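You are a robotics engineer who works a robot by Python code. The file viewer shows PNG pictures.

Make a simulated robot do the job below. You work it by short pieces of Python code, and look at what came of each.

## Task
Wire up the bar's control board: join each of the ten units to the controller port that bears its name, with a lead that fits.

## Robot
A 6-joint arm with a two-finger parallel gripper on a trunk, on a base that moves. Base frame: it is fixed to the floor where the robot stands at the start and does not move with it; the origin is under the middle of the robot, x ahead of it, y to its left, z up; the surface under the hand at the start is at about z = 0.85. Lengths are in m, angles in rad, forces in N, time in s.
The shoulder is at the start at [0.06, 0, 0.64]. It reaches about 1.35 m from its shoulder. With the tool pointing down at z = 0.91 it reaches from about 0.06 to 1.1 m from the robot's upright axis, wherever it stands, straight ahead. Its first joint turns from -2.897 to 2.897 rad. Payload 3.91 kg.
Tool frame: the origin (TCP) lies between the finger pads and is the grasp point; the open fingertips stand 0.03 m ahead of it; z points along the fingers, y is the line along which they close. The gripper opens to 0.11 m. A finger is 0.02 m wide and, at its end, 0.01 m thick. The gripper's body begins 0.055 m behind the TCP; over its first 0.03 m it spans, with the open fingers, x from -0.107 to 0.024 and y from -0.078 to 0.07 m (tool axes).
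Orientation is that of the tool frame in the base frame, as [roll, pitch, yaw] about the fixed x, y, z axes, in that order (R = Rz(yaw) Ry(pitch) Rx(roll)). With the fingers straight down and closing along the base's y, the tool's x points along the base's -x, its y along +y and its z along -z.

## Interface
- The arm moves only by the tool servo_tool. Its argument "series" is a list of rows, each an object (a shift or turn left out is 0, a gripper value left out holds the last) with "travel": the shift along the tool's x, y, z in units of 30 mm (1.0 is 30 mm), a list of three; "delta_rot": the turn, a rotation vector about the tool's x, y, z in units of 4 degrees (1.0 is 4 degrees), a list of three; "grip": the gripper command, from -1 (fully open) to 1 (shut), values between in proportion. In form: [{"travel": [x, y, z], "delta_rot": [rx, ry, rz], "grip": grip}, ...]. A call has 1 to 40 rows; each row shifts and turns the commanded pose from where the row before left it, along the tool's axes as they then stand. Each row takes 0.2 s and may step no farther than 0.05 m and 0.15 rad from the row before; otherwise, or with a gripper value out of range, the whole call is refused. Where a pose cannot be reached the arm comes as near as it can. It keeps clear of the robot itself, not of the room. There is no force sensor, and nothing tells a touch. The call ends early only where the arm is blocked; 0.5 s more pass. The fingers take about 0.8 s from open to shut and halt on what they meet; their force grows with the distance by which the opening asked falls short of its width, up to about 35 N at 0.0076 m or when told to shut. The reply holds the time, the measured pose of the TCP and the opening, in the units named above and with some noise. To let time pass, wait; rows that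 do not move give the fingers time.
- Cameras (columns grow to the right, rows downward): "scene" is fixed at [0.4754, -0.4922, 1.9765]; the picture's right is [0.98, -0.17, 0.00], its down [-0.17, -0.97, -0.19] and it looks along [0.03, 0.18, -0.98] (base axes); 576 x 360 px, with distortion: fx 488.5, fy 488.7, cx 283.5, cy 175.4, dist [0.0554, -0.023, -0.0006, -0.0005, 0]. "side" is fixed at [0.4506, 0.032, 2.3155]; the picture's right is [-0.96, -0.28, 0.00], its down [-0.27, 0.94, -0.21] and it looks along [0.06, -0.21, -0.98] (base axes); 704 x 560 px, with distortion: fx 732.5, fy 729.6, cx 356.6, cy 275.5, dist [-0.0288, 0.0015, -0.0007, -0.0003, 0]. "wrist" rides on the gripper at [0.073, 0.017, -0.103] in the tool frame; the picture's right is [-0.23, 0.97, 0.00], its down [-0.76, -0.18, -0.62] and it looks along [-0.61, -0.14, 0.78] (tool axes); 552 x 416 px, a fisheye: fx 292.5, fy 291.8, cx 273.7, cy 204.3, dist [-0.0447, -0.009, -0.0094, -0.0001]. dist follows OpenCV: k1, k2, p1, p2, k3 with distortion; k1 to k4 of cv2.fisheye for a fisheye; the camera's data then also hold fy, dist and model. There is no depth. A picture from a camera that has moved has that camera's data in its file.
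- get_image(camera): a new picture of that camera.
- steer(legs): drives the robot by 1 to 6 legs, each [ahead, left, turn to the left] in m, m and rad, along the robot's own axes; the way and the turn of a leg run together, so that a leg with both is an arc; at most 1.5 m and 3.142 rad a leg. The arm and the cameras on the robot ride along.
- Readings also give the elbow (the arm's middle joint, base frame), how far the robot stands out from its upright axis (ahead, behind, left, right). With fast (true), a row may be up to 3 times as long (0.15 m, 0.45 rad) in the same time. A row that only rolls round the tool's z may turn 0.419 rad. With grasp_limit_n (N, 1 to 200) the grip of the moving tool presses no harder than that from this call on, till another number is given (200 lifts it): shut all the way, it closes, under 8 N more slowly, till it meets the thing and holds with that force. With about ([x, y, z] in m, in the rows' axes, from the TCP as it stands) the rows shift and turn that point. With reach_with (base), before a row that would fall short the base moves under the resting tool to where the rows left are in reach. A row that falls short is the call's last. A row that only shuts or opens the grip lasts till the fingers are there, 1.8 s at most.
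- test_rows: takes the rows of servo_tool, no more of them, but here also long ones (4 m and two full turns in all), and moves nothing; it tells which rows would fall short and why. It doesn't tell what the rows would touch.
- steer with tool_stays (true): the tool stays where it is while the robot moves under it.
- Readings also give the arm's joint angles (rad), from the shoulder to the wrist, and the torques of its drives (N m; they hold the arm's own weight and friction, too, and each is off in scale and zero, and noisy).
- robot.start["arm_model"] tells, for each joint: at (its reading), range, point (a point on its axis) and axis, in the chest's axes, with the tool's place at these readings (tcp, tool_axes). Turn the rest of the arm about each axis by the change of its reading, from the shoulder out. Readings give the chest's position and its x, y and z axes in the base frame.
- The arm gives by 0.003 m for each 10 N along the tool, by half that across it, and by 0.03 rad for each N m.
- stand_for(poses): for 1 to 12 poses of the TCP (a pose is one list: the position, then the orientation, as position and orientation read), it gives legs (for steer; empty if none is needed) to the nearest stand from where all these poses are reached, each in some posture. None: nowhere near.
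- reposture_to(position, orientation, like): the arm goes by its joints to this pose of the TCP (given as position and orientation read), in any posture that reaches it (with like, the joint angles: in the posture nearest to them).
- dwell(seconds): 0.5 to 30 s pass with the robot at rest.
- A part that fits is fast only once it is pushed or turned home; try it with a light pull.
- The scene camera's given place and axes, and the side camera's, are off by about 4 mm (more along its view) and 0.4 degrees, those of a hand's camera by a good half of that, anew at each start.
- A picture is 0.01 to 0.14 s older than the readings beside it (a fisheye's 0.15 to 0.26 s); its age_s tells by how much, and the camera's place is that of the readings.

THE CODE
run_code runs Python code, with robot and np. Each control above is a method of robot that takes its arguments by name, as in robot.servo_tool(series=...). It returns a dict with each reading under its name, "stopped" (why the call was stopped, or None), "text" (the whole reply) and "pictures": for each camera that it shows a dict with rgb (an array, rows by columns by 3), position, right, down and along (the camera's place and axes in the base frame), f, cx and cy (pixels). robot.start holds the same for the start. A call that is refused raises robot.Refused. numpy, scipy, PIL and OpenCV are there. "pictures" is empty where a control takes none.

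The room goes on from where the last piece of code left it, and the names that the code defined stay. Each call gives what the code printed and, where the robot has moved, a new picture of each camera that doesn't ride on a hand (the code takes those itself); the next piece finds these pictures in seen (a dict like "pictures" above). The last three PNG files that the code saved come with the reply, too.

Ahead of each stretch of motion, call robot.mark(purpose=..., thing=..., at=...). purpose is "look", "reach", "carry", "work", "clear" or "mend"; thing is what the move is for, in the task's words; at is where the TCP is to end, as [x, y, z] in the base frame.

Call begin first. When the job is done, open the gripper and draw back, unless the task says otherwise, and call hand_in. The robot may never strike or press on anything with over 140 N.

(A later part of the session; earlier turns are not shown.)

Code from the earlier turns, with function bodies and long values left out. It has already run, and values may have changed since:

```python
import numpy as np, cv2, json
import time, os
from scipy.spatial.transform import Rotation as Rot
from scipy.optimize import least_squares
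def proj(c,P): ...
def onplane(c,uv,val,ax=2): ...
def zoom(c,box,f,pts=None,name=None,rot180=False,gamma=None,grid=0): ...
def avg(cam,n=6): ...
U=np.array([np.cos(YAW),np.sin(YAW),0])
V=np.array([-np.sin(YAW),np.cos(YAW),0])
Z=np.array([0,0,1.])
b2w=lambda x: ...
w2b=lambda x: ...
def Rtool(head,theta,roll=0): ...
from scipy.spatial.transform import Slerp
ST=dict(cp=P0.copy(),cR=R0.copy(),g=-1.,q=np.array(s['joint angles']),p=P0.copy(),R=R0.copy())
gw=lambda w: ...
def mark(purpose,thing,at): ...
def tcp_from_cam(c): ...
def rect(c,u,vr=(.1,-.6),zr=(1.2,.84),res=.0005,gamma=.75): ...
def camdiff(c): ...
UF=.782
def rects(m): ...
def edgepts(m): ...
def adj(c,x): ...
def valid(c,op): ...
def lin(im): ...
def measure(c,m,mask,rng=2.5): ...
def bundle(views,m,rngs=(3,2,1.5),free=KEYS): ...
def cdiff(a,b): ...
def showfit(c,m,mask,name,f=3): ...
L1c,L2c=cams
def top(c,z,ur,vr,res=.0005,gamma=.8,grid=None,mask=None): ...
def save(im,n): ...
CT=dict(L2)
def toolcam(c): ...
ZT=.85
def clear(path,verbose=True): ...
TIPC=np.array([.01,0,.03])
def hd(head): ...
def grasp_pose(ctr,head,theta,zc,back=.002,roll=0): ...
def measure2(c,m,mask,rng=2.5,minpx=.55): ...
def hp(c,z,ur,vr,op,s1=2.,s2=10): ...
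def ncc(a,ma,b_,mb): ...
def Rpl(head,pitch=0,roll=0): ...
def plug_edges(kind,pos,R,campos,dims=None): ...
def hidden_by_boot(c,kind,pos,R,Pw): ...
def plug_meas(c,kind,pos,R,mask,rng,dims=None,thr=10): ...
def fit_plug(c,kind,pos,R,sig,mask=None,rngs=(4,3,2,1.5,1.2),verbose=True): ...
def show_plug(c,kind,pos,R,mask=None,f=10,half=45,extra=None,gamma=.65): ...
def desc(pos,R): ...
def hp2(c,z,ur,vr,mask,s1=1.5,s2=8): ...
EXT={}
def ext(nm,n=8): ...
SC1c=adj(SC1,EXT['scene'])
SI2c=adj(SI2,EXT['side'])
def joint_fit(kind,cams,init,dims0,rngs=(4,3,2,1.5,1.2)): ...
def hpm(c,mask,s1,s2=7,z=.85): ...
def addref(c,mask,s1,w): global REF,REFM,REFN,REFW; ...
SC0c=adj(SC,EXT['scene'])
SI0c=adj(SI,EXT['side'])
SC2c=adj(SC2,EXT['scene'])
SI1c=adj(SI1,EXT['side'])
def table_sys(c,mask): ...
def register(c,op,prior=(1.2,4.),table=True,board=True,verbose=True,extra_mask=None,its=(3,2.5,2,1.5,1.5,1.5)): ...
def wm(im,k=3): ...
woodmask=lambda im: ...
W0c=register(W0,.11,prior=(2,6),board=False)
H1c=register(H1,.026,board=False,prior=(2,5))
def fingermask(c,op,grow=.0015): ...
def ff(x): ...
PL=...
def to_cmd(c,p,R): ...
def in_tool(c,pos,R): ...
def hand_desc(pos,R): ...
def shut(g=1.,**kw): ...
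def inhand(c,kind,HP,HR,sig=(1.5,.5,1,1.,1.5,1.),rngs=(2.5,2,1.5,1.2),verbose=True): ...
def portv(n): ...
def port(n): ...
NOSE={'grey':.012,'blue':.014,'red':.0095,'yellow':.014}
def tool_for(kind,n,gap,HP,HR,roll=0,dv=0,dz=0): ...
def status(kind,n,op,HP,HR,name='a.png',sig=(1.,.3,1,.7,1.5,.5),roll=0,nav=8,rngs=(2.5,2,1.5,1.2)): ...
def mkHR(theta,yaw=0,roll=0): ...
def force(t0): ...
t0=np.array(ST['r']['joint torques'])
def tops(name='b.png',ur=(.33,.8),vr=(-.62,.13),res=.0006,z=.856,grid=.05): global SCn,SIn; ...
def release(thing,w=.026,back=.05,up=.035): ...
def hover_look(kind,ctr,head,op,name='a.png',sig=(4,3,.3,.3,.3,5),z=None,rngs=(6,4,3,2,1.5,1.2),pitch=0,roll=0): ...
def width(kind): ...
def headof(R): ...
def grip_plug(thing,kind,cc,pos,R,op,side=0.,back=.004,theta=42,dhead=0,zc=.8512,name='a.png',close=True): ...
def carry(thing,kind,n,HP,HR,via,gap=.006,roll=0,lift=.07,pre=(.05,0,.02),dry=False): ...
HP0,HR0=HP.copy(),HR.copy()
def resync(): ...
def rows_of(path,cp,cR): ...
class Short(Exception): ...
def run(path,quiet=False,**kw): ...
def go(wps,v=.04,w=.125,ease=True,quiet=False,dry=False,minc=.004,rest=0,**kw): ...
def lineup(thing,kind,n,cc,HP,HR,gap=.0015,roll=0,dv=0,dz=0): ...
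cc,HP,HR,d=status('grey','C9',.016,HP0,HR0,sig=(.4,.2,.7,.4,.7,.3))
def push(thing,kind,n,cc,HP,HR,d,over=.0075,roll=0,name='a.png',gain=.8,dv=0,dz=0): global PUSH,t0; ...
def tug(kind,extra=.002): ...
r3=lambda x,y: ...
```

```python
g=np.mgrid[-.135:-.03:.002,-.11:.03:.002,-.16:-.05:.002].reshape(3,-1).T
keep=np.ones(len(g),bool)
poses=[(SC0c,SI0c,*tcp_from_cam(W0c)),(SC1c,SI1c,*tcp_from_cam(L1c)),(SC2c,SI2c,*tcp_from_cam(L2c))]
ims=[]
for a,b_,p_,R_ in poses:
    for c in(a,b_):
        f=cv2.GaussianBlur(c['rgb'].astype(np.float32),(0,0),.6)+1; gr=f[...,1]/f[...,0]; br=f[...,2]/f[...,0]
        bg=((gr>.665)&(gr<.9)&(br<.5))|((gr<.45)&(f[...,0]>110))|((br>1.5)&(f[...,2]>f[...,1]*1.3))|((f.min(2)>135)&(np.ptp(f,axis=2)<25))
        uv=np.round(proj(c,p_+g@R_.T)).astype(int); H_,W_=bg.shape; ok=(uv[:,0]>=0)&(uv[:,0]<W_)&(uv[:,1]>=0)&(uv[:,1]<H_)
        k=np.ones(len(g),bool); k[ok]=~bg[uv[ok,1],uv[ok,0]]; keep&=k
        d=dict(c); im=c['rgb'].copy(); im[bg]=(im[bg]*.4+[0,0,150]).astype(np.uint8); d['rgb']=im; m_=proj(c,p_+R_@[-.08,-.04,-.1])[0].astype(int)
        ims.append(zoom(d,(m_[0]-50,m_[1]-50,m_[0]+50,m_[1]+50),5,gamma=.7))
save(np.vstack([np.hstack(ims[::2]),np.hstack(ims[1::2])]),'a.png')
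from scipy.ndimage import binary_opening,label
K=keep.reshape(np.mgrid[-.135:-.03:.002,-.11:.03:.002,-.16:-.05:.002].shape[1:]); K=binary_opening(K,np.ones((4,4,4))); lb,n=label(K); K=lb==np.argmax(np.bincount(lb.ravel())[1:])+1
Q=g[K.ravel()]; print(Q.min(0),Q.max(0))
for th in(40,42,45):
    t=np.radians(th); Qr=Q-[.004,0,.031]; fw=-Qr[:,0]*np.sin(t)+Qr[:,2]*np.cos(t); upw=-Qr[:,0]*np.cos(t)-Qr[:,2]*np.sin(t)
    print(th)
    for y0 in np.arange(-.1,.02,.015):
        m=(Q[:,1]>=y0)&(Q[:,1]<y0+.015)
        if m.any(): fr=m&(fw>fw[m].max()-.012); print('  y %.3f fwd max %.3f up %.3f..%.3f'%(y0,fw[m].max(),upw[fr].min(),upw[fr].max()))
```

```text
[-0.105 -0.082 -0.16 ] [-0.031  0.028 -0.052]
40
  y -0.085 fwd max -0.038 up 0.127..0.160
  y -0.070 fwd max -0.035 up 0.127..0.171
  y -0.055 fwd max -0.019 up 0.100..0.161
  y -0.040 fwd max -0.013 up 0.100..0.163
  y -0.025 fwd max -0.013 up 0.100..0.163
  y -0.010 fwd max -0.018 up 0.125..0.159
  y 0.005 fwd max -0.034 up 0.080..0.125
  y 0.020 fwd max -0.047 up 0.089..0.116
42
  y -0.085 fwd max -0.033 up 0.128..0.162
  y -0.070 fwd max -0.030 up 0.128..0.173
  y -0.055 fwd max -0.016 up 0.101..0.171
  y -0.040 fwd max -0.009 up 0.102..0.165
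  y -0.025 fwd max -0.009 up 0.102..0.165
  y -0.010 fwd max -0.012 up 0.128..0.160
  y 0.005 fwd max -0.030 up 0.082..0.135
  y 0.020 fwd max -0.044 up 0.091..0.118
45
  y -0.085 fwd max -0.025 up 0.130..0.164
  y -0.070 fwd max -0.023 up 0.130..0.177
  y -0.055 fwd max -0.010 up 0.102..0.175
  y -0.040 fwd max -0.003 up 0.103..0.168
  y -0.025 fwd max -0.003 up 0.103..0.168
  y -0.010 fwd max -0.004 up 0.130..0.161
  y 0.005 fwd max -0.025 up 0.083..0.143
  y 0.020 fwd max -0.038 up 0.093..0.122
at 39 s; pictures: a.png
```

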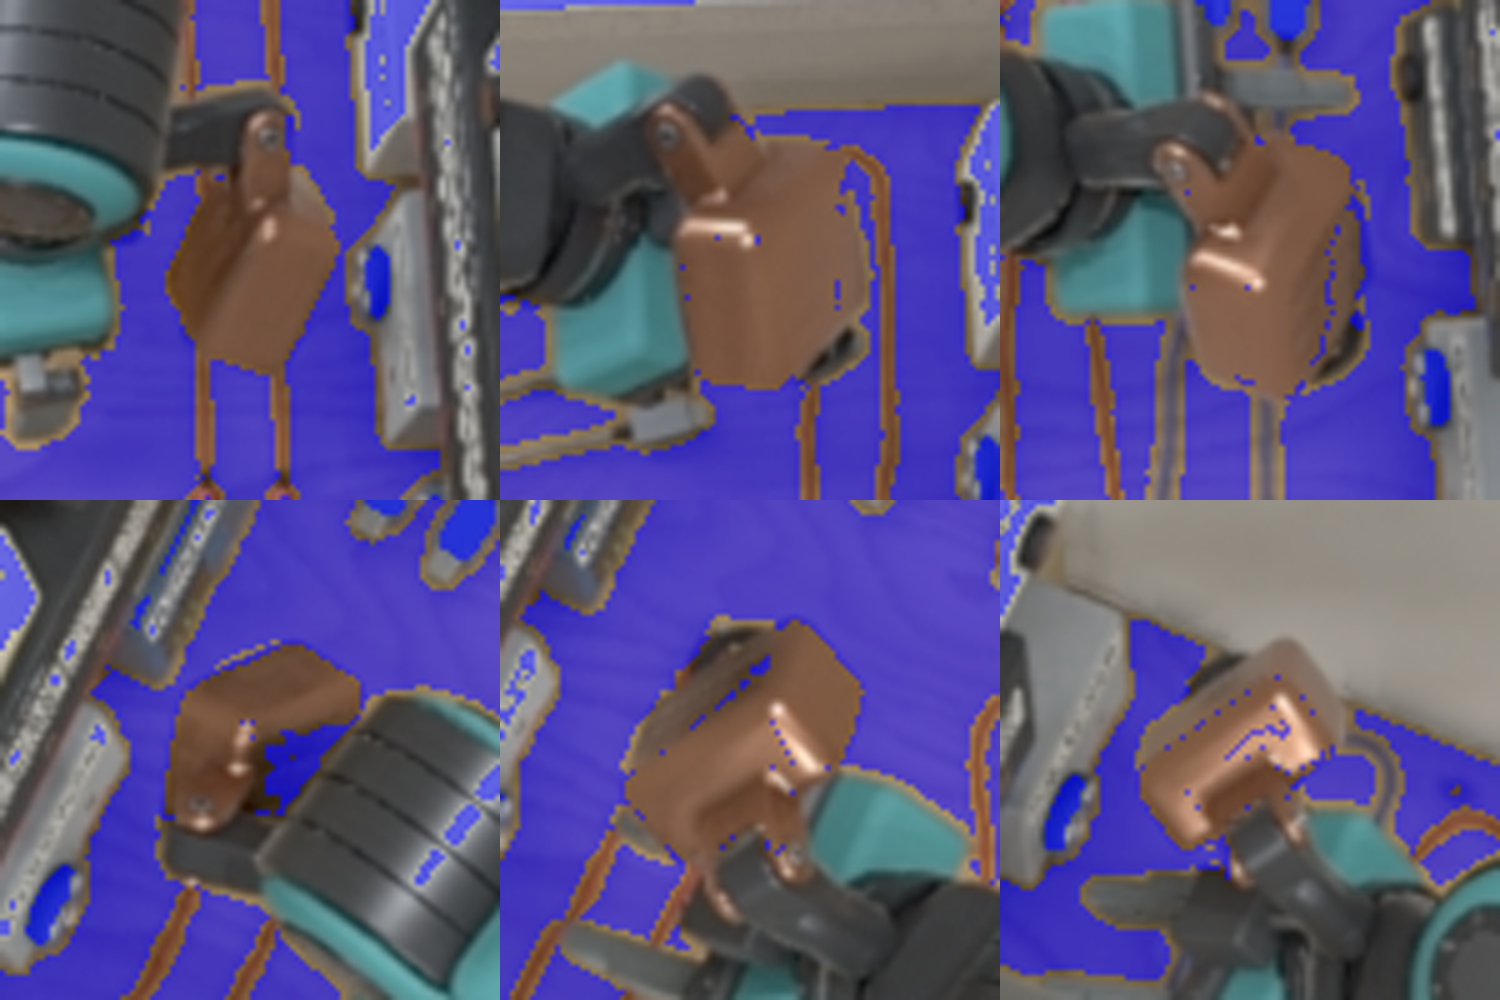

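```python
H_=[(x,y,z,.002) for x in(-.023,.023) for y in np.linspace(-.056,.056,9) for z in(-.058,-.075,-.092,-.108)]
H_+=[(.081,.017,-.097,.004),(.095,.017,-.115,.004),(.081,.03,-.095,.002),(.081,.005,-.098,.002),(.05,.01,-.115,.008)]
cop=np.array([(-.107,-.05,-.084),(-.108,-.051,-.122),(-.084,-.088,-.089),(-.055,-.077,-.0955),(-.1,-.003,-.09),(-.07,-.015,-.072),(-.07,-.04,-.125)])
H_+=[(*((cop[i]*t+cop[j]*(1-t))),.003) for i in range(7) for j in range(i) for t in(0,.33,.67,1)]+[(-.072,-.062,-.064,.01),(-.09,0,-.137,.015),(-.06,0,-.135,.012)]
H_+=[(0,0,-.205,.067),(0,0,-.15,.042),(0,0,-.125,.04)]
HAND=np.unique(np.round(np.array(H_),5),axis=0)
PLUGGED=['L4','C9']
def fixed_pts():
    P=[]
    for n in PLUGGED:
        P+=[(*(port(n)-[x,0,0]),.009 if x<.026 else .005) for x in(.006,.014,.022,.029,.035)]
    for row,dz in(('L',0),('U',.2226)):
        for k in range(5):
            v=portv('L%d'%(k+1))+.043; pump=(row,k) in(('L',1),('L',4),('U',0),('U',3)); flat=k==2
            if not flat: P+=[(UF-.007,v+a*(.014 if pump else .006),.894+dz+b_*(.014 if pump else .006),.007) for a,b_ in((0,0),(1,0),(-1,0),(0,1),(0,-1),(.7,.7),(-.7,.7),(.7,-.7),(-.7,-.7))]
    return np.array(P)
def clear(path,verbose=True):
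    m=np.full(5,9.); F=fixed_pts()
    pp=[(ST['cp'],ST['cR'],0)]+list(path); dense=[]
    for a,b_ in zip(pp[:-1],pp[1:]):
        sl=Slerp([0,1],Rot.from_matrix([a[1],b_[1]]))
        dense+=[(a[0]*(1-t)+b_[0]*t,sl(t).as_matrix()) for t in(.25,.5,.75,1)]
    for p,R in dense:
        Q=w2b(p+HAND[:,:3]@R.T); r=HAND[:,3]
        cnt=np.maximum(.135-Q[:,1]-r,Q[:,2]-r-.91); fx=np.linalg.norm(Q[:,None]-F[None,:,:3],axis=2)-r[:,None]-F[None,:,3]
        m=np.minimum(m,[(Q[:,1]-r+.605).min(),(Q[:,2]-r-ZT).min(),(UF-Q[:,0]-r).min(),cnt.min(),fx.min()])
    if verbose: print('clear wall %.3f table %.3f face %.3f counter %.3f plugs/knobs %.3f'%tuple(m))
    return m
def leave(thing,w=.026,back=.05,up=.03):
    pb=ST['cp']-U*back+Z*up; mark('clear',thing,pb); shut(gw(w)); R=ST['cR'].copy()
    go([(ST['cp']-U*.018+Z*.008,R,None,.02),(pb,R,None)],quiet=True,minc=-.003)
leave('grey lead plug in the CUP CAMERA port',.024)
p,R=grasp_pose((.6995,-.3097),-97,65,.851+.04,back=.005)
mark('reach','blue lead, outer plug, to draw it away from the board',p-Z*.04)
go([(b2w([.66,-.33,1.03]),Rtool(-35,54),None),(p+Z*.04-U*.01,Rtool(-90,64),None),(p,R,None)],rest=1)
cc,pos,R=hover_look('blue',(.6995,-.3097),82,.024,sig=(2,2,.5,.5,.5,2),rngs=(3,2,1.5,1.2))
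posB,RB=fit_plug(cc,'blue',b2w([.735,-.314,.8557]),Rpl(82),(2,2,.5,.5,.5,2),fingermask(cc,.024,.0005)==0,(4,3,2,1.5,1.2)); print(desc(posB,RB))
HB=cc; tops(ur=(.45,.8),vr=(-.62,-.1),res=.0005,grid=.02)
```

```text
opening 0.0237 t 39.1 None
rows 17 max dq 0.24 min|q6| 0.74 bad 0 q end [ 0.47  0.18  0.    1.67 -0.45  1.23  1.5 ]
clear wall 0.112 table 0.113 face 0.004 counter 0.280 plugs/knobs 0.060
Traceback (most recent call last):
  File "code37", line 36, in <module>
    go([(b2w([.66,-.33,1.03]),Rtool(-35,54),None),(p+Z*.04-U*.01,Rtool(-90,64),None),(p,R,None)],rest=1)
    ~~^^^^^^^^^^^^^^^^^^^^^^^^^^^^^^^^^^^^^^^^^^^^^^^^^^^^^^^^^^^^^^^^^^^^^^^^^^^^^^^^^^^^^^^^^^^^^^^^^^
  File "code32", line 7, in go
    assert bad==0 and mx<.45 and cl.min()>minc,(mx,m6,bad,cl)
           ^^^^^^^^^^^^^^^^^^^^^^^^^^^^^^^^^^^
AssertionError: (np.float64(0.23936094158763838), np.float64(0.744241489215343), 0, array([0.112 , 0.1133, 0.0039, 0.2798, 0.0604]))
at 41 s; pictures: scene, side
```

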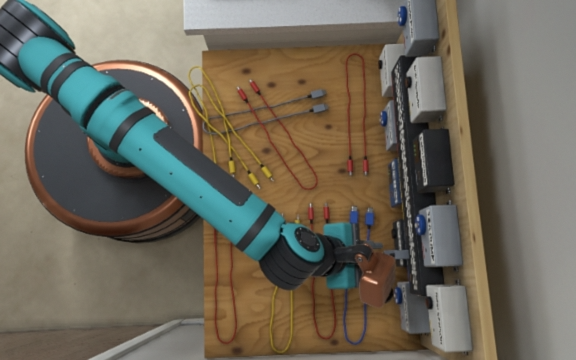

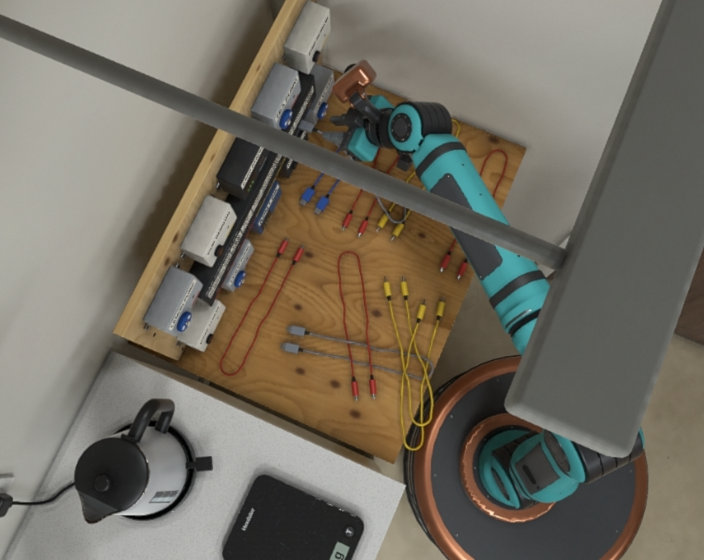

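```python
p,R=grasp_pose((.6995,-.3097),-95,65,.851+.04,back=.005,roll=4)
go([(b2w([.66,-.33,1.03]),Rtool(-35,54,2),None),(p+Z*.04-U*.01,Rtool(-88,64,4),None),(p,R,None)],rest=1)
cc,pos,R=hover_look('blue',(.6995,-.3097),82,.024,sig=(2,2,.5,.5,.5,2),rngs=(3,2,1.5,1.2))
posB,RB=fit_plug(cc,'blue',b2w([.735,-.314,.8557]),Rpl(82),(2,2,.5,.5,.5,2),fingermask(cc,.024,.0005)==0,(4,3,2,1.5,1.2)); print(desc(posB,RB))
HB=cc; tops(ur=(.45,.8),vr=(-.62,-.1),res=.0005,grid=.02)
```

```text
rows 17 max dq 0.23 min|q6| 0.75 bad 0 q end [ 0.47  0.15  0.    1.71 -0.45  1.14  1.5 ]
clear wall 0.112 table 0.109 face 0.022 counter 0.280 plugs/knobs 0.063
t 44.2 tcp(b) [ 0.6972 -0.2999  0.9243] err mm [-0.8  1.   2. ] rot mrad [-6.3 -3.4 -6.2] open 0.0237
reg wood 14331 ncc 0.48  dp [-0.16 -2.29  1.68] dr [-3.2  5.3  4.1] sd [0.25 0.24 0.16 0.63 0.81 0.8 ]
cam-implied - cmd [ 0.61 -0.77  2.84] [-9.1  3.6 -1.8] cam in measured tool [ 0.0715  0.0185 -0.1027]
plug fit n 45 med px 0.24 d [ 0.61 -1.58  1.07  0.01  0.71 -0.76] sd [0.41 0.09 0.43 0.46 0.33 0.39]
uvz [ 0.7011 -0.3093  0.8568] head 81.2 pitch -0.7 roll 0.0
plug fit n 49 med px 0.16 d [-0.06 -1.6   0.98  0.37  0.7  -0.42] sd [0.39 0.11 0.4  0.42 0.31 0.34]
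uvz [ 0.7366 -0.3143  0.8567] head 81.6 pitch -0.7 roll 0.4
at 44 s; pictures: scene, side, a.png, b.png
```

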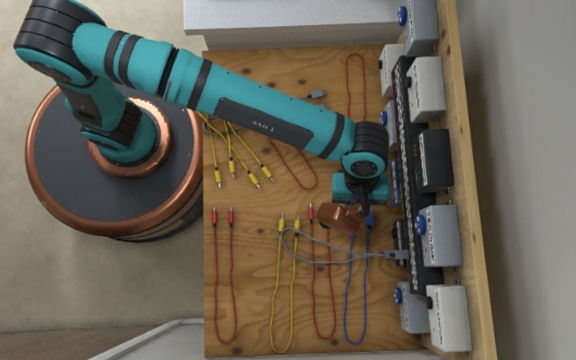

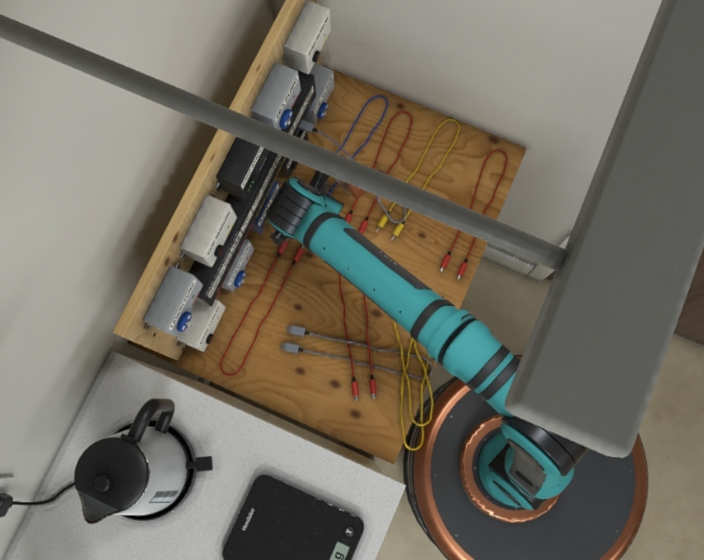

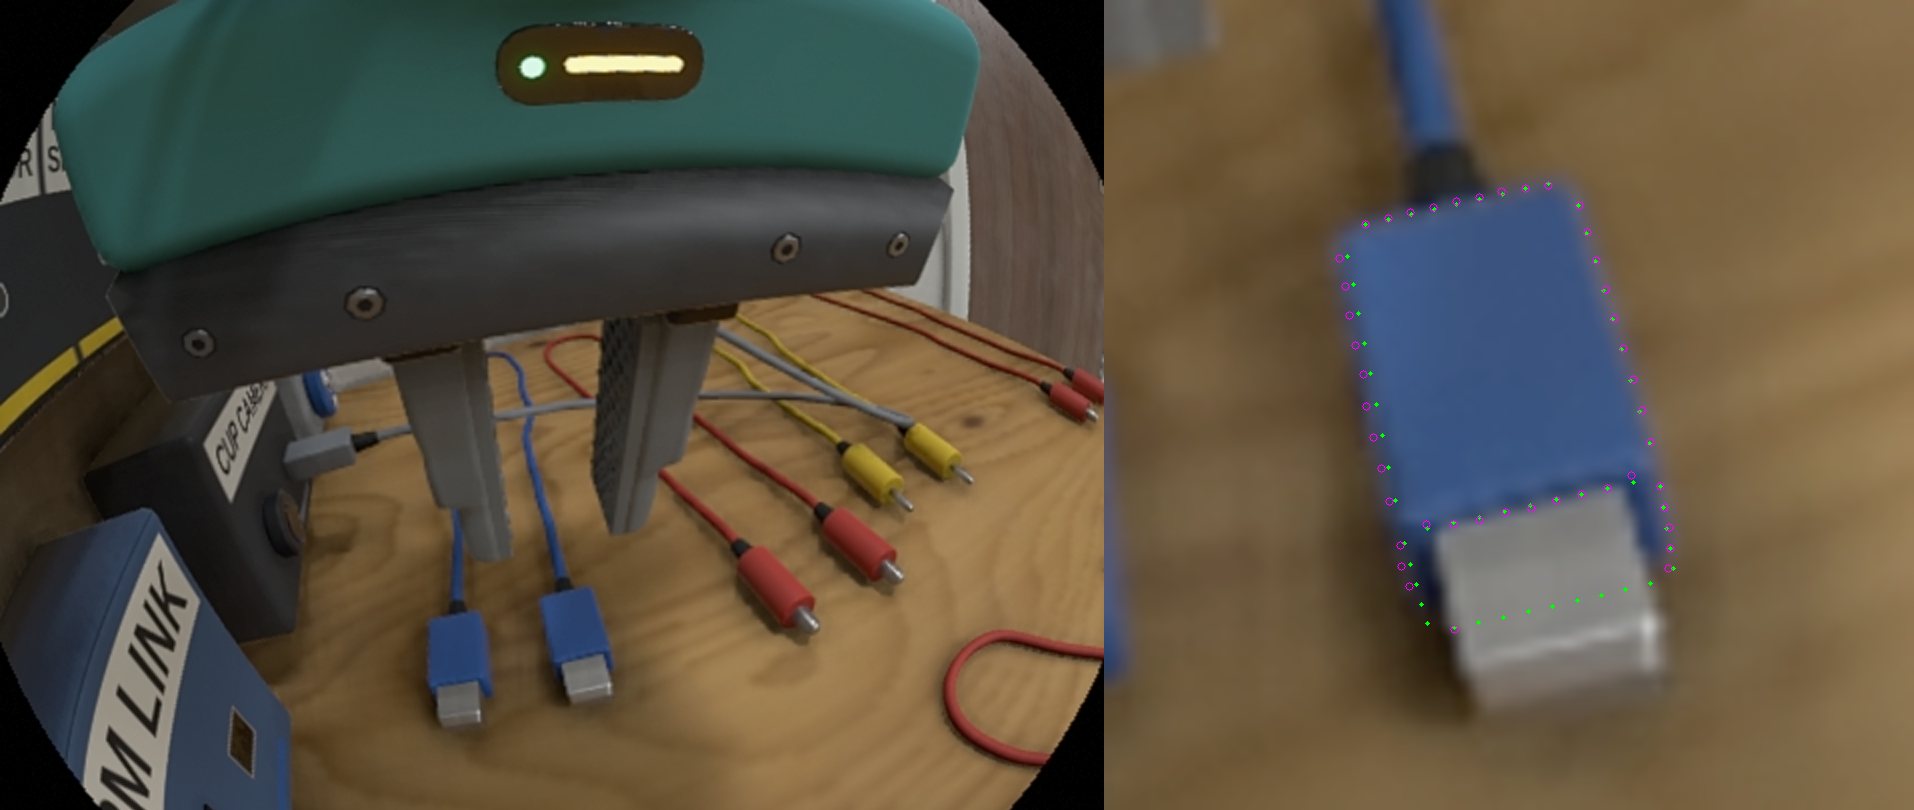

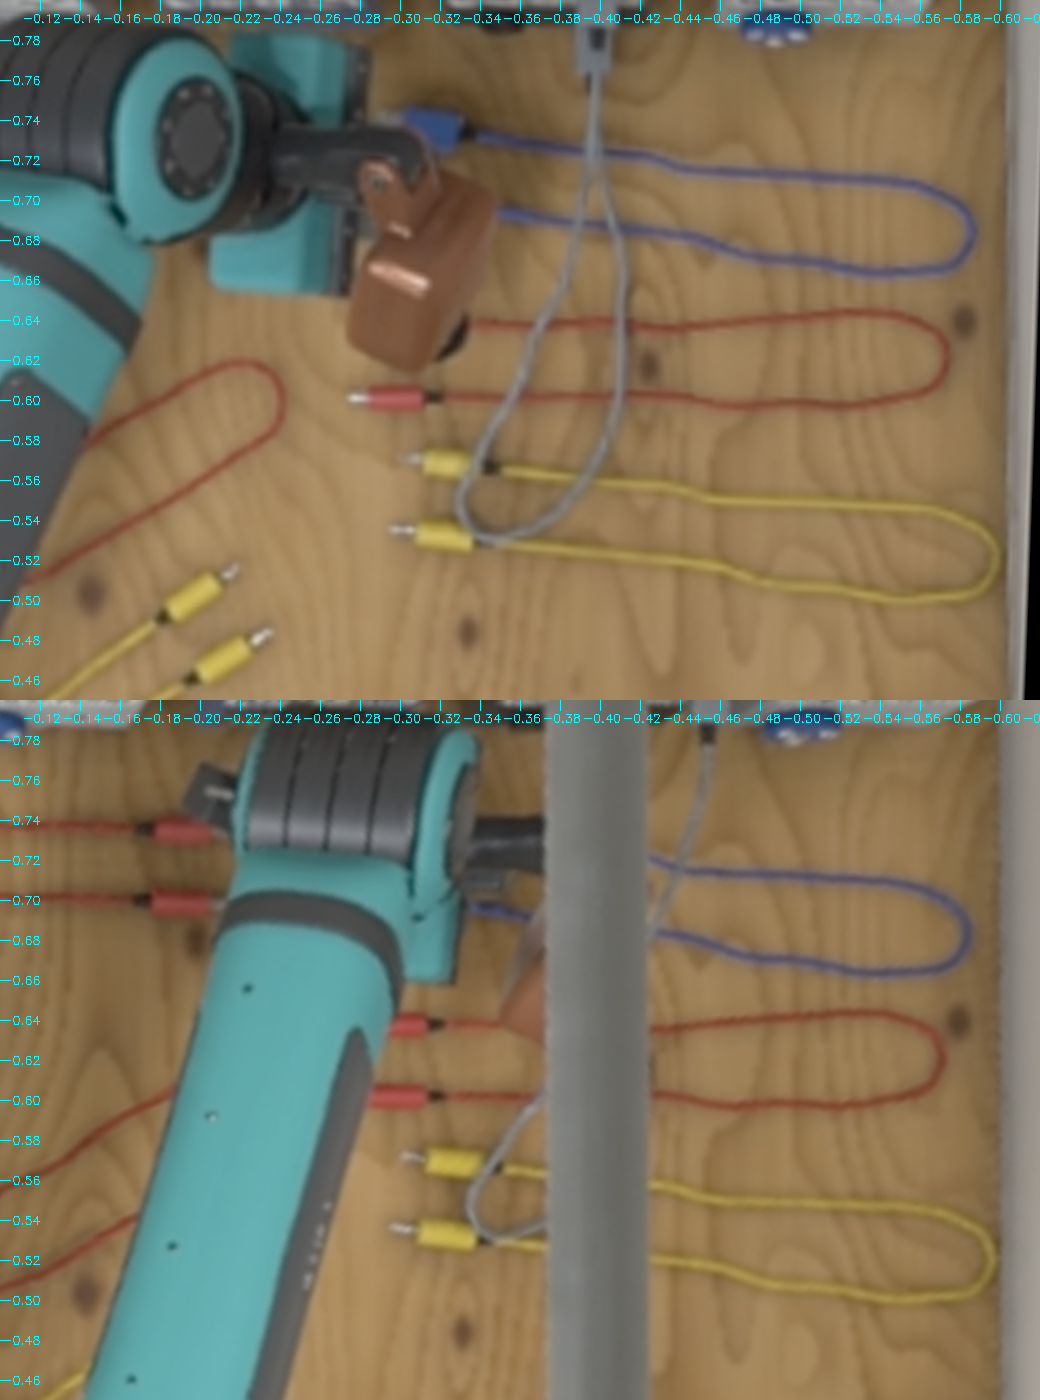

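```python
joint_fit('blue',[HB,H1c],(700.3,-309.5,856.2,82),(28,16.5,11),rngs=(2,1.5,1.2)); joint_fit('blue',[HB,H1c,L1c],(736,-314,856.2,82),(28,16.5,11),rngs=(2,1.5,1.2))
nose=w2b(onplane(HB,[proj(HB,pos)[0]],.8568)); 
def relocate_down(thing,cc,pos,head,theta,roll,zc,op,back=.005,side=0,axis=None):
    ax=head if axis is None else axis
    ctr=w2b(pos)[:2]+side*np.array([-np.sin(np.radians(head)),np.cos(np.radians(head))])
    pg,Rg=grasp_pose(ctr,head,theta,zc,back=back,roll=roll); pc,Rc=to_cmd(cc,pg,Rg); mark('reach',thing,pc)
    go([(pc+Z*.018,Rc,gw(op) if abs(op-ST['open'])>.003 else None),(pc,Rc,None,.015)]); shut()
    return pg,Rg
OFFB=(tcp_from_cam(HB)[0]-ST['cp'],tcp_from_cam(HB)[1]@ST['cR'].T)
pg,Rg=relocate_down('blue lead, outer plug, to draw it away from the board',HB,pos,-97,65,3,.8526,.024,side=-.0003)
HPa,HRa=(pos-pg)@Rg,Rg.T@R
def place_pose(HP,HR,ctr,head,z):
    Rp=Rpl(head); Rt=Rp@HR.T; return b2w([ctr[0],ctr[1],z])-Rt@HP,Rt
p2,R2=place_pose(HPa,HRa,(.632,-.135),94,.8572); p2=p2-OFFB[0]; R2=Rtool(-86,65,0)
mark('carry','blue lead, outer plug, to the free strip',p2)
go([(ST['cp']+Z*.02+V*.01,None,None),(p2+Z*.02-V*.01,R2,None),(p2,R2,None,.015)])
c=avg('wrist',4); zoom(c,(0,0,552,416),2,name='a.png',rot180=True,gamma=.8); print(w2b(ST['p']+ST['R']@TIPC))
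```

```text
blue [ 701.17 -310.39  855.58   81.33   -0.39   28.52   16.75   11.02] med 0.44
blue [ 736.75 -315.24  855.8    81.88    0.31   28.82   16.69   10.36] med 0.81
rows 4 max dq 0.02 min|q6| 1.11 bad 0 q end [ 0.47  0.18  0.    1.75 -0.46  1.11  1.55]
clear wall 0.245 table 0.069 face 0.015 counter 0.282 plugs/knobs 0.062
t 45.4 tcp(b) [ 0.6986 -0.2982  0.8822] err mm [-1.   1.5  1.1] rot mrad [-2.2 -3.3  0.8] open 0.0237
opening 0.0158 t 45.9 None
rows 9 max dq 0.05 min|q6| 1.12 bad 0 q end [ 0.22 -0.01  0.    1.97 -0.47  1.15  1.61]
clear wall 0.248 table 0.071 face 0.015 counter 0.108 plugs/knobs 0.045
t 48.1 tcp(b) [ 0.6283 -0.1266  0.8813] err mm [-0.4 -0.4 -0.4] rot mrad [-5.6 -0.9 -0.5] open 0.0158
[ 0.6285 -0.1303  0.8499]
at 50 s; pictures: scene, side, a.png
```

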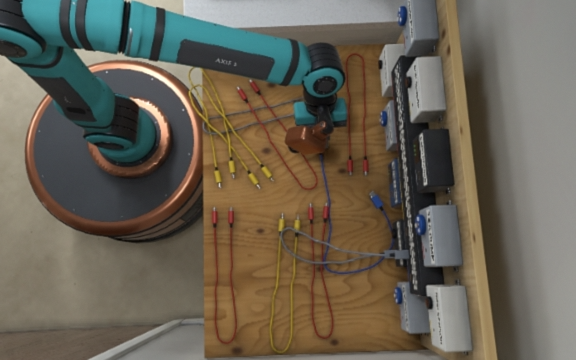

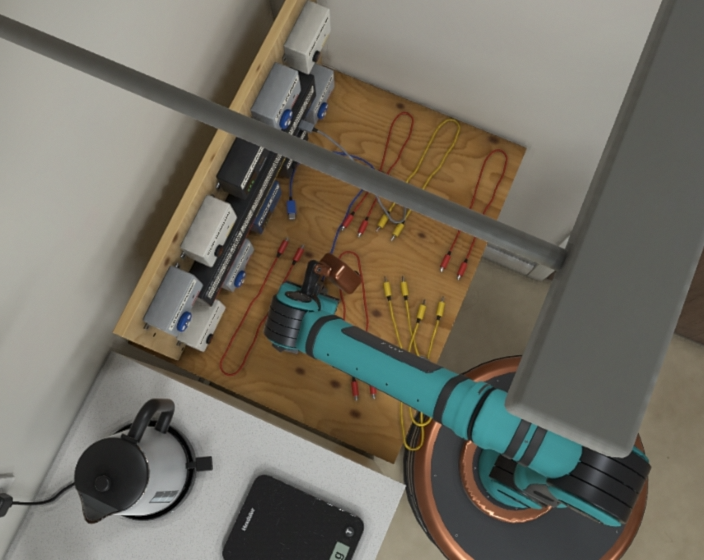

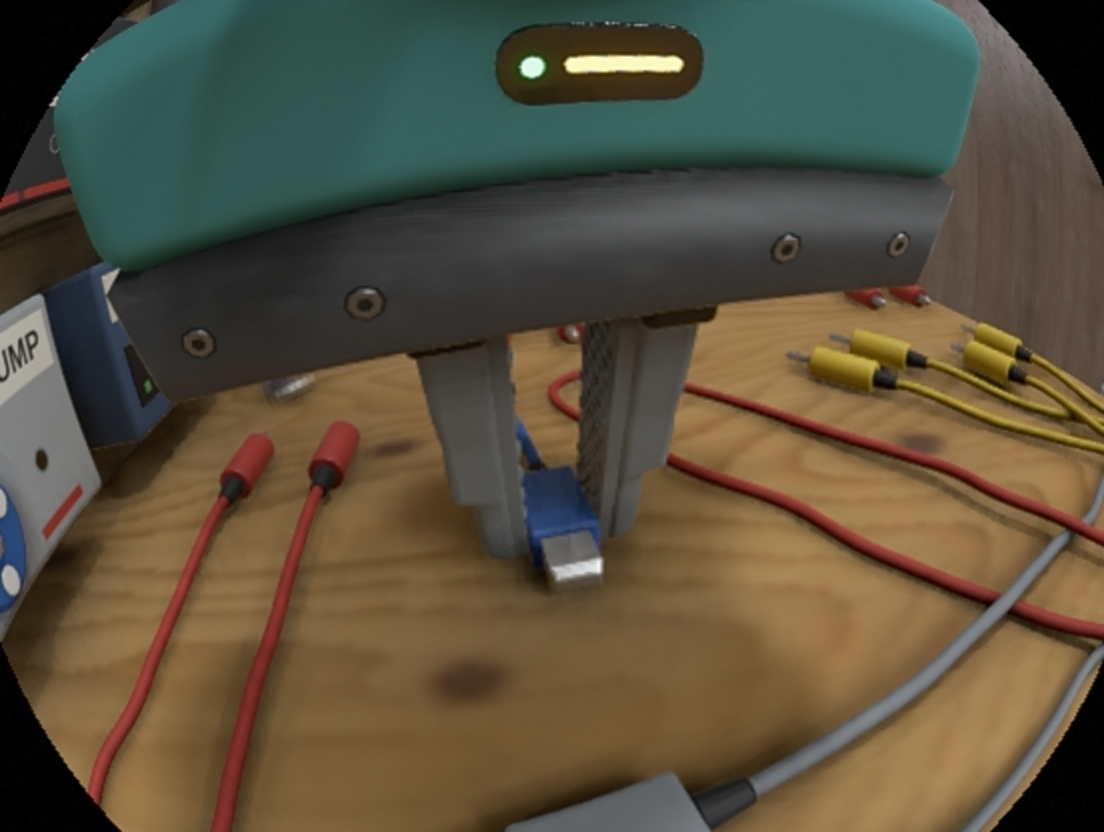

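```python
PL['blue']=dict(box=(.028,.0164,.011))
tops(ur=(.5,.82),vr=(-.55,-.1),res=.0004,grid=.02,z=.859)
```

```text
at 55 s; pictures: b.png
```

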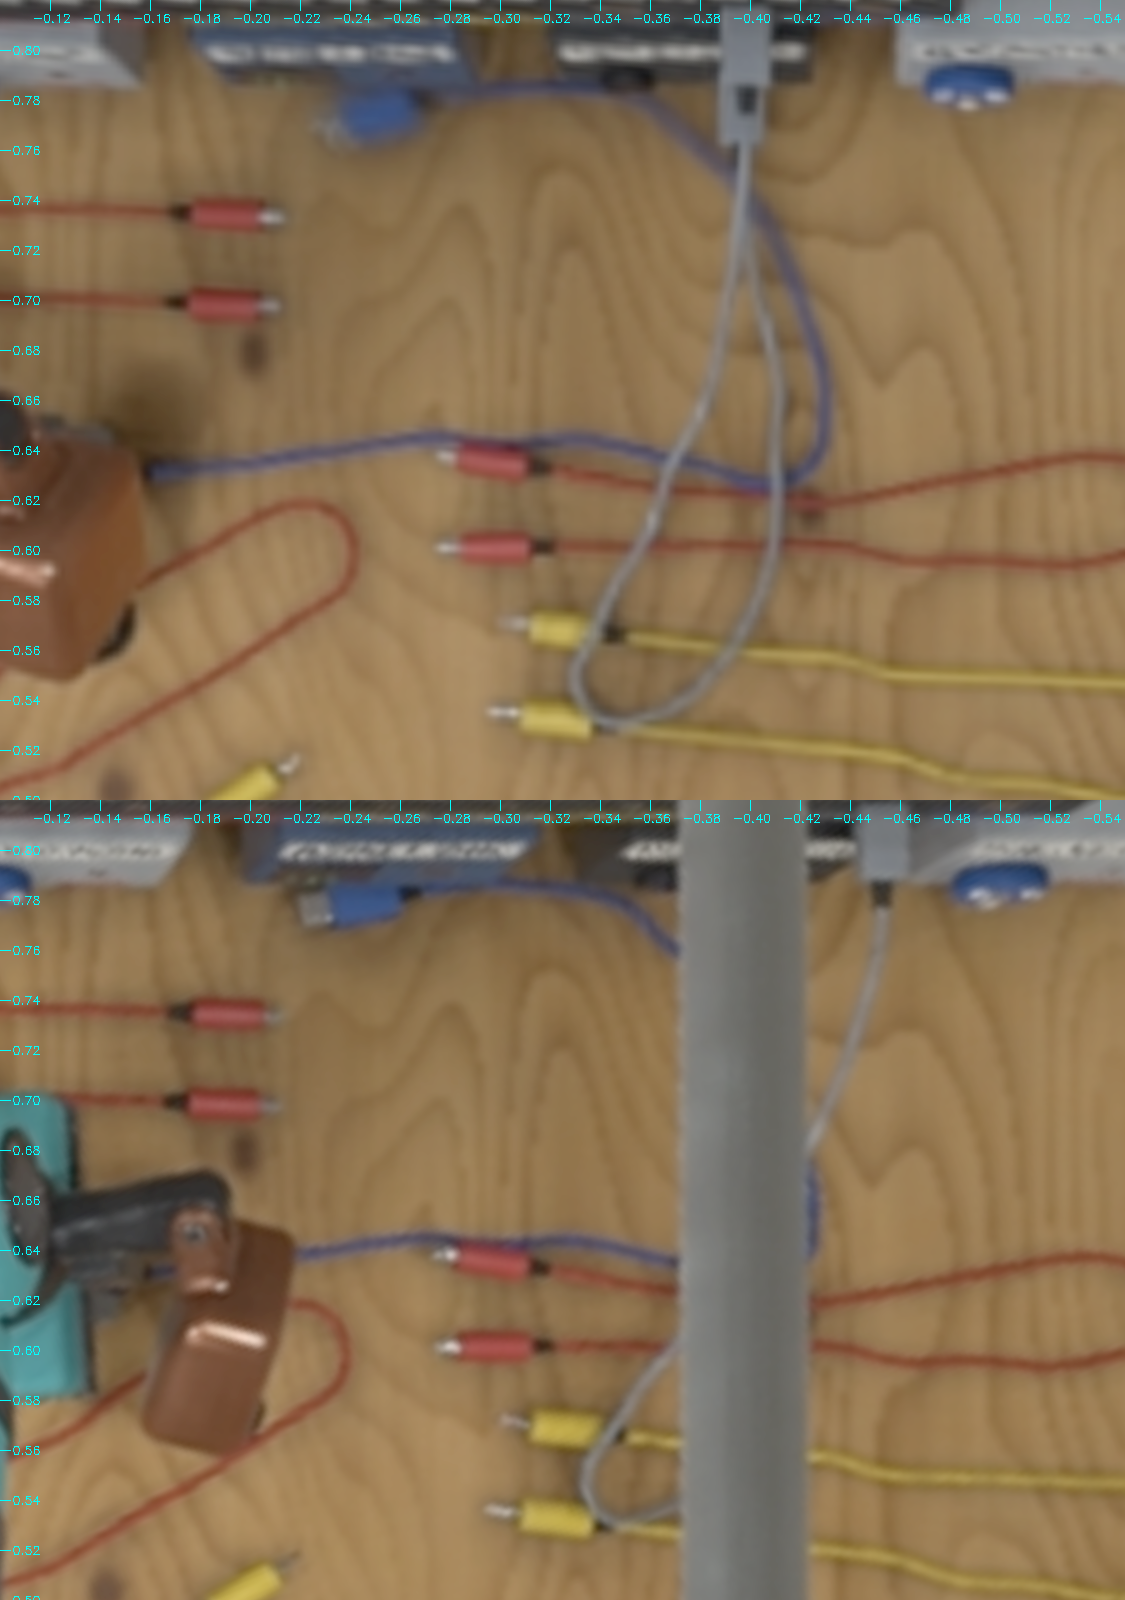

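```python
ims=[]
for i in range(4):
    r=robot.get_image(camera='scene'); c=adj(r['pictures']['scene'],EXT['scene']); c2=adj(robot.get_image(camera='side')['pictures']['side'],EXT['side'])
    ims.append(np.hstack([top(k,.859,(.6,.84),(-.5,-.12),.0005,.6,grid=.05) for k in(c,c2)])); time.sleep(.7)
save(np.vstack(ims[::3]),'a.png')
```

```text
at 55 s; pictures: a.png
```

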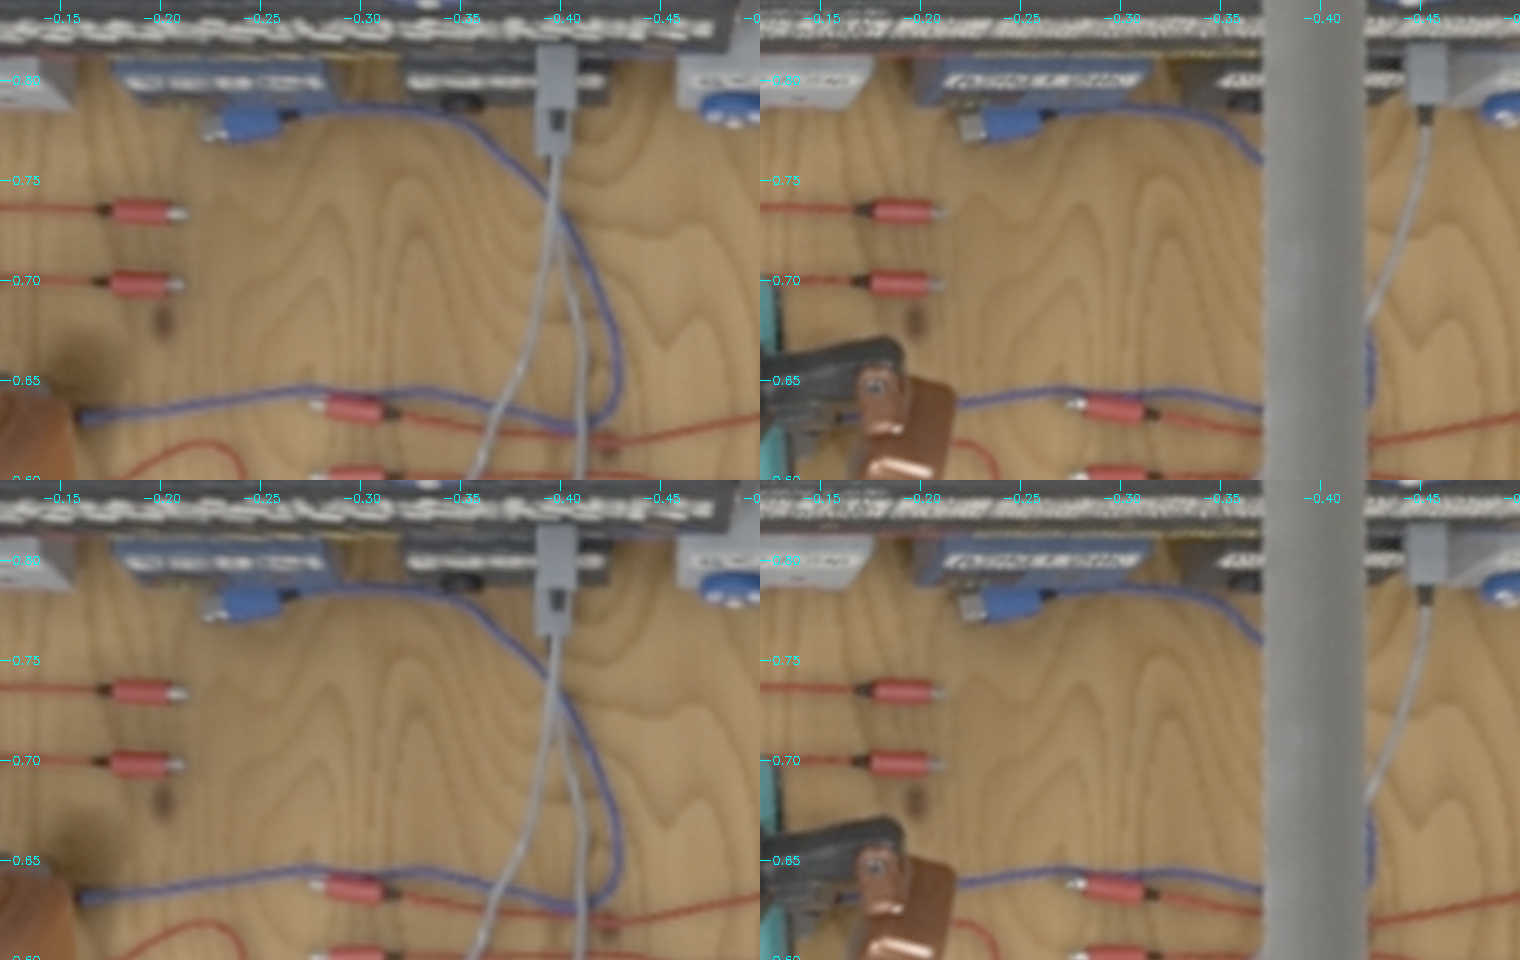

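```python
mark('clear','blue lead, outer plug',ST['cp']+Z*.04); shut(gw(.025))
p,R=grasp_pose((.630,-.136),94,42,.851+.042)
mark('reach','blue lead for ARM LINK, first plug',p-Z*.042)
p0=ST['cp'].copy()
go([(p0+Z*.035,None,None),(b2w([.615,-.135,.945]),Rtool(-30,58),None),(b2w([.615,-.145,.945]),Rtool(30,50),None),(p,R,None)],rest=1,w=.14)
tops(ur=(.5,.82),vr=(-.5,-.05),res=.0005,grid=.02,z=.859)
cc,pos,R=hover_look('blue',(.630,-.136),94,.025)
```

```text
opening 0.0249 t 55.8 None
rows 27 max dq 0.27 min|q6| 0.68 bad 0 q end [ 0.63  0.15  0.    1.8   0.68  1.69 -2.23]
clear wall 0.232 table 0.071 face 0.059 counter 0.108 plugs/knobs 0.073
t 61.4 tcp(b) [ 0.6297 -0.1541  0.9201] err mm [-1.6 -0.6 -0.4] rot mrad [-5.6 -2.8 -5.8] open 0.0249
reg wood 9818 ncc 0.73  dp [-0.28 -0.83  0.23] dr [  1.1  -0.5 -17.4] sd [0.34 0.19 0.19 0.66 0.82 1.33]
cam-implied - cmd [ 0.87  0.84 -0.45] [ -2.9  -3.  -22.5] cam in measured tool [ 0.0722  0.0165 -0.1016]
plug fit n 59 med px 0.13 d [ 0.31  0.08 -0.05 -0.05  0.64  1.26] sd [0.39 0.06 0.21 0.26 0.2  0.22]
uvz [ 0.6299 -0.1357  0.8556] head 95.3 pitch -0.6 roll -0.0
at 61 s; pictures: scene, side, b.png, a.png
```

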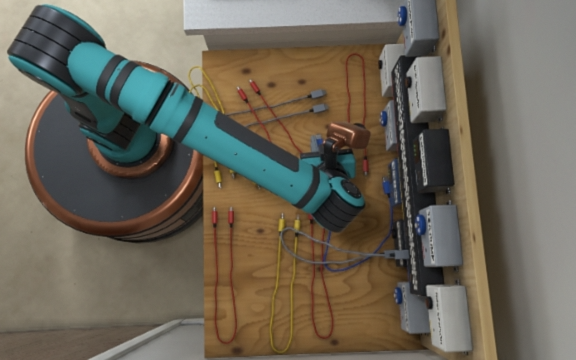

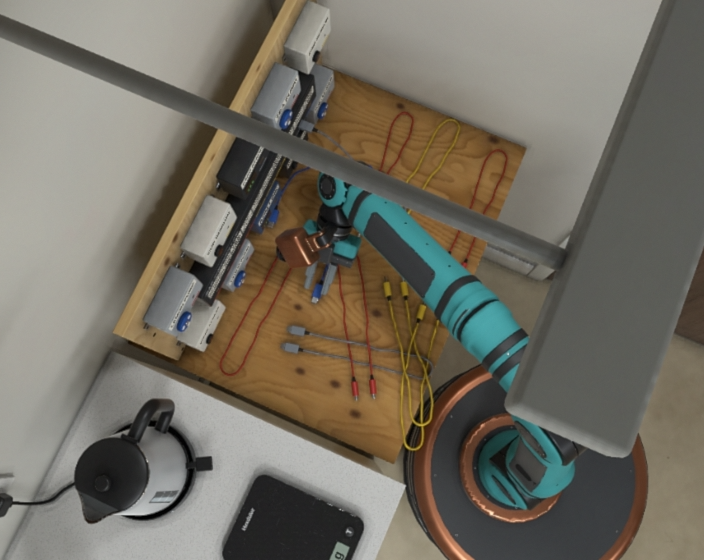

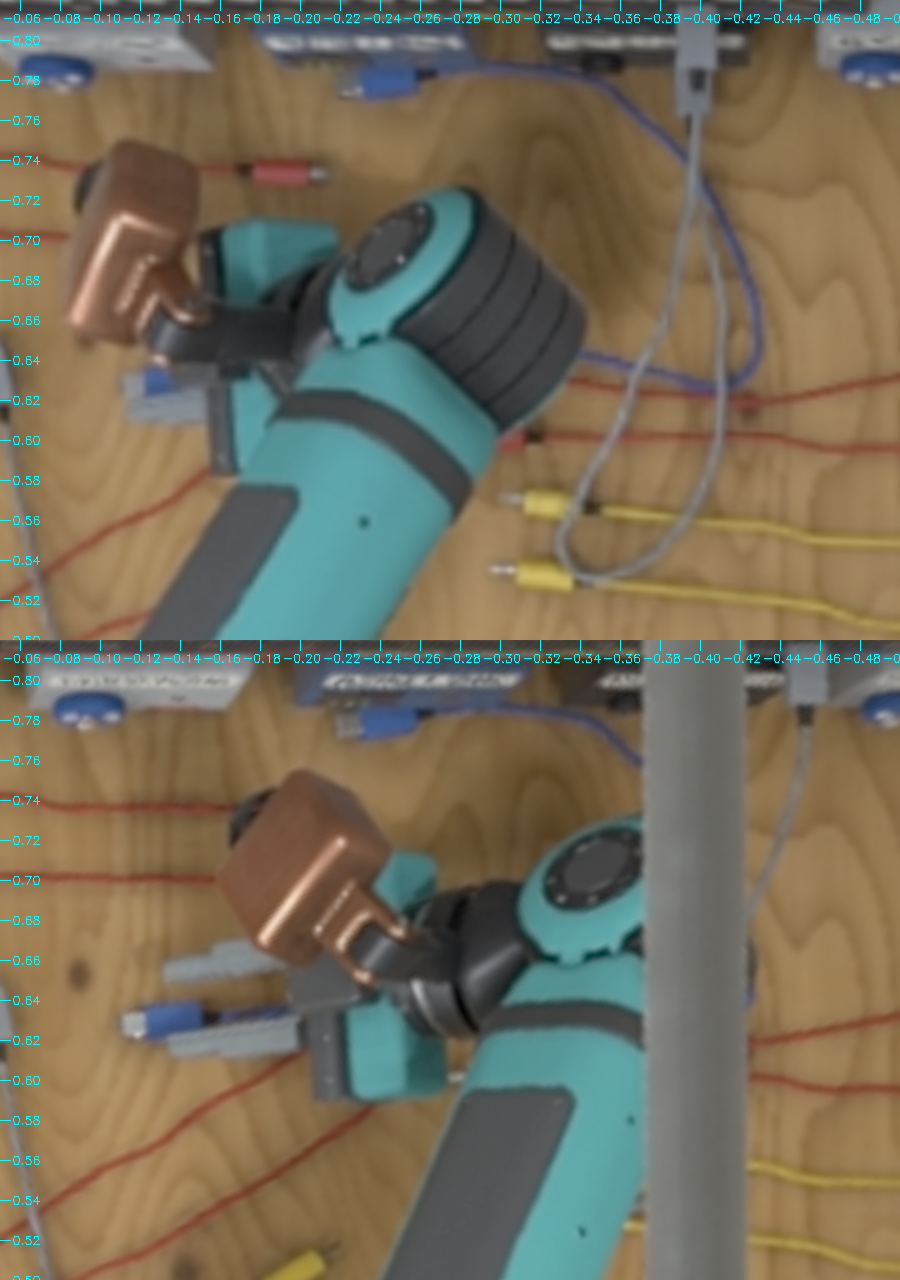

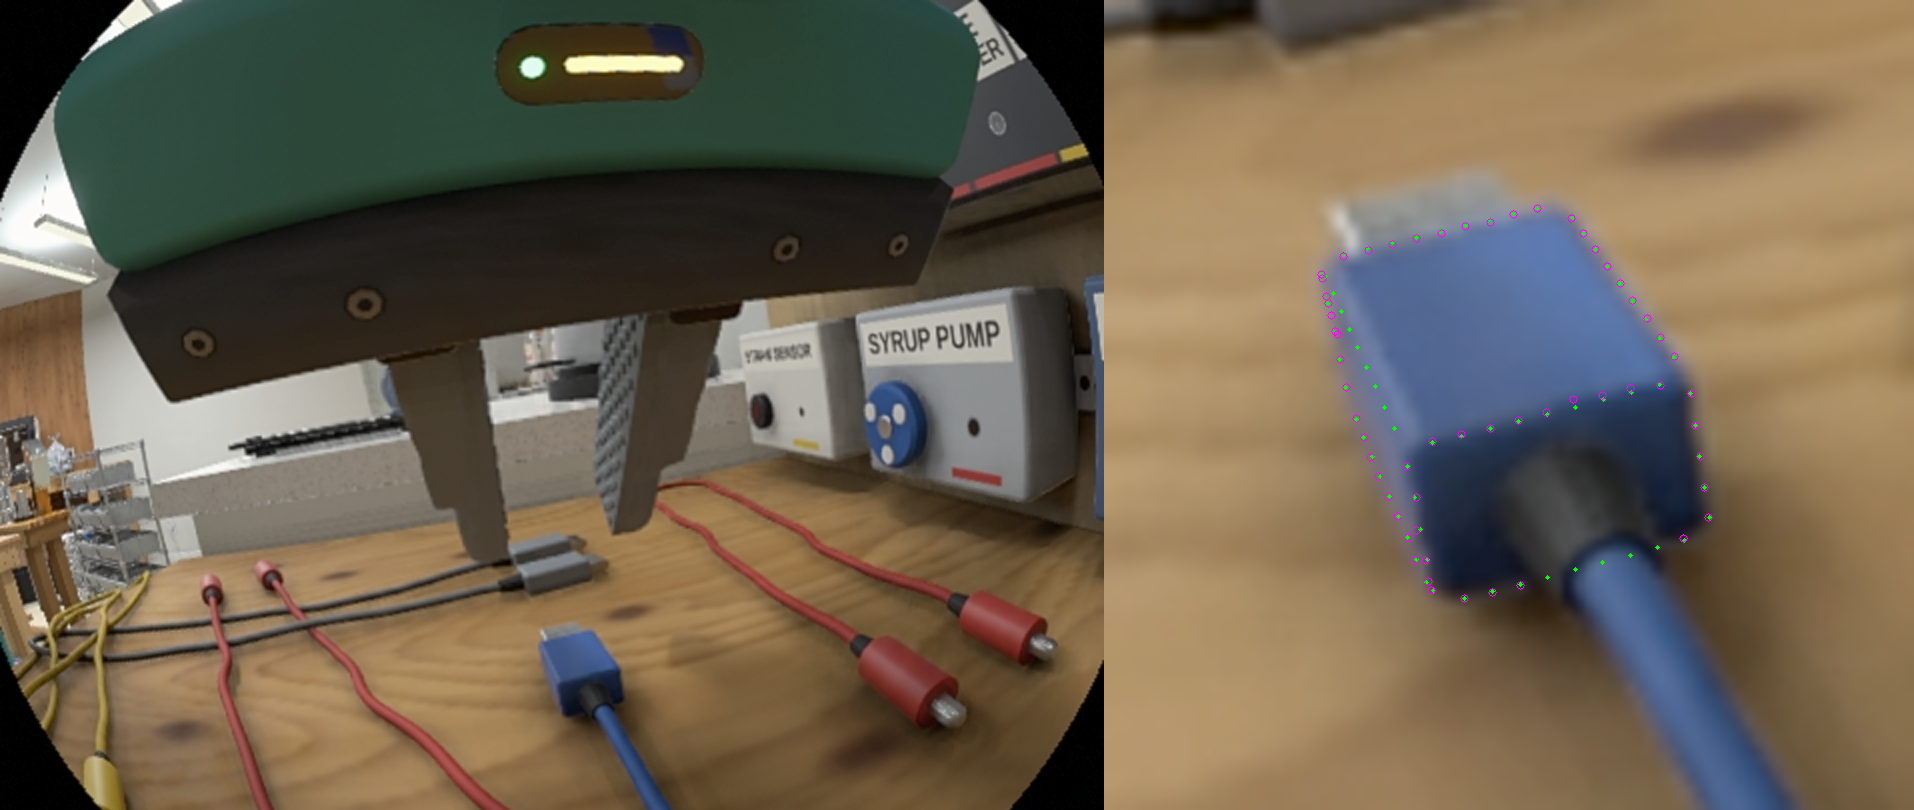

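```python
save(np.hstack([top(HB,.8567+.0038,(.68,.76),(-.335,-.275),.0001,.6,grid=.01),top(HB,.8567,(.59,.67),(-.325,-.265),.0001,.6,grid=.01)]),'b.png')
HP0,HR0=grip_plug('blue lead for ARM LINK, first plug','blue',cc,pos,R,.025,dhead=-1.,zc=.8505)
```

```text
Traceback (most recent call last):
  File "code43", line 2, in <module>
    save(np.hstack([top(HB,.8567+.0038,(.68,.76),(-.335,-.275),.0001,.6,grid=.01),top(HB,.8567,(.59,.67),(-.325,-.265),.0001,.6,grid=.01)]),'b.png')
         ~~~~~~~~~^^^^^^^^^^^^^^^^^^^^^^^^^^^^^^^^^^^^^^^^^^^^^^^^^^^^^^^^^^^^^^^^^^^^^^^^^^^^^^^^^^^^^^^^^^^^^^^^^^^^^^^^^^^^^^^^^^^^^^^^^
ValueError: all the input array dimensions except for the concatenation axis must match exactly, but along dimension 0, the array at index 0 has size 800 and the array at index 1 has size 801
at 61 s; pictures: none, as the robot has not moved
```

```python
save(np.hstack([top(HB,.8567+.0038,(.68,.76),(-.335,-.275),.0001,.6,grid=.01)[:800],top(HB,.8567,(.59,.67),(-.325,-.265),.0001,.6,grid=.01)[:800]]),'b.png')
HP0,HR0=grip_plug('blue lead for ARM LINK, first plug','blue',cc,pos,R,.025,dhead=-1.,zc=.8505)
```

```text
rows 4 max dq 0.03 min|q6| 1.65 bad 0 q end [ 0.63  0.18  0.    1.84  0.67  1.65 -2.3 ]
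clear wall 0.230 table 0.029 face 0.059 counter 0.273 plugs/knobs 0.066
t 62.7 tcp(b) [ 0.6313 -0.1557  0.8767] err mm [ 0.8  0.4 -1.8] rot mrad [-6.6 -3.  -3.7] open 0.0249
opening 0.0159 t 63.2 None
plug fit n 25 med px 0.30 d [1.11 0.23 1.   0.25 0.34 0.01] sd [0.92 0.12 0.21 0.44 0.24 0.28]
in hand: ctr [ 2.01  0.23 29.68]  theta 42.16 yaw 0.01
expected [ 3.5  0.  29.5]
at 63 s; pictures: scene, side, b.png, a.png
```

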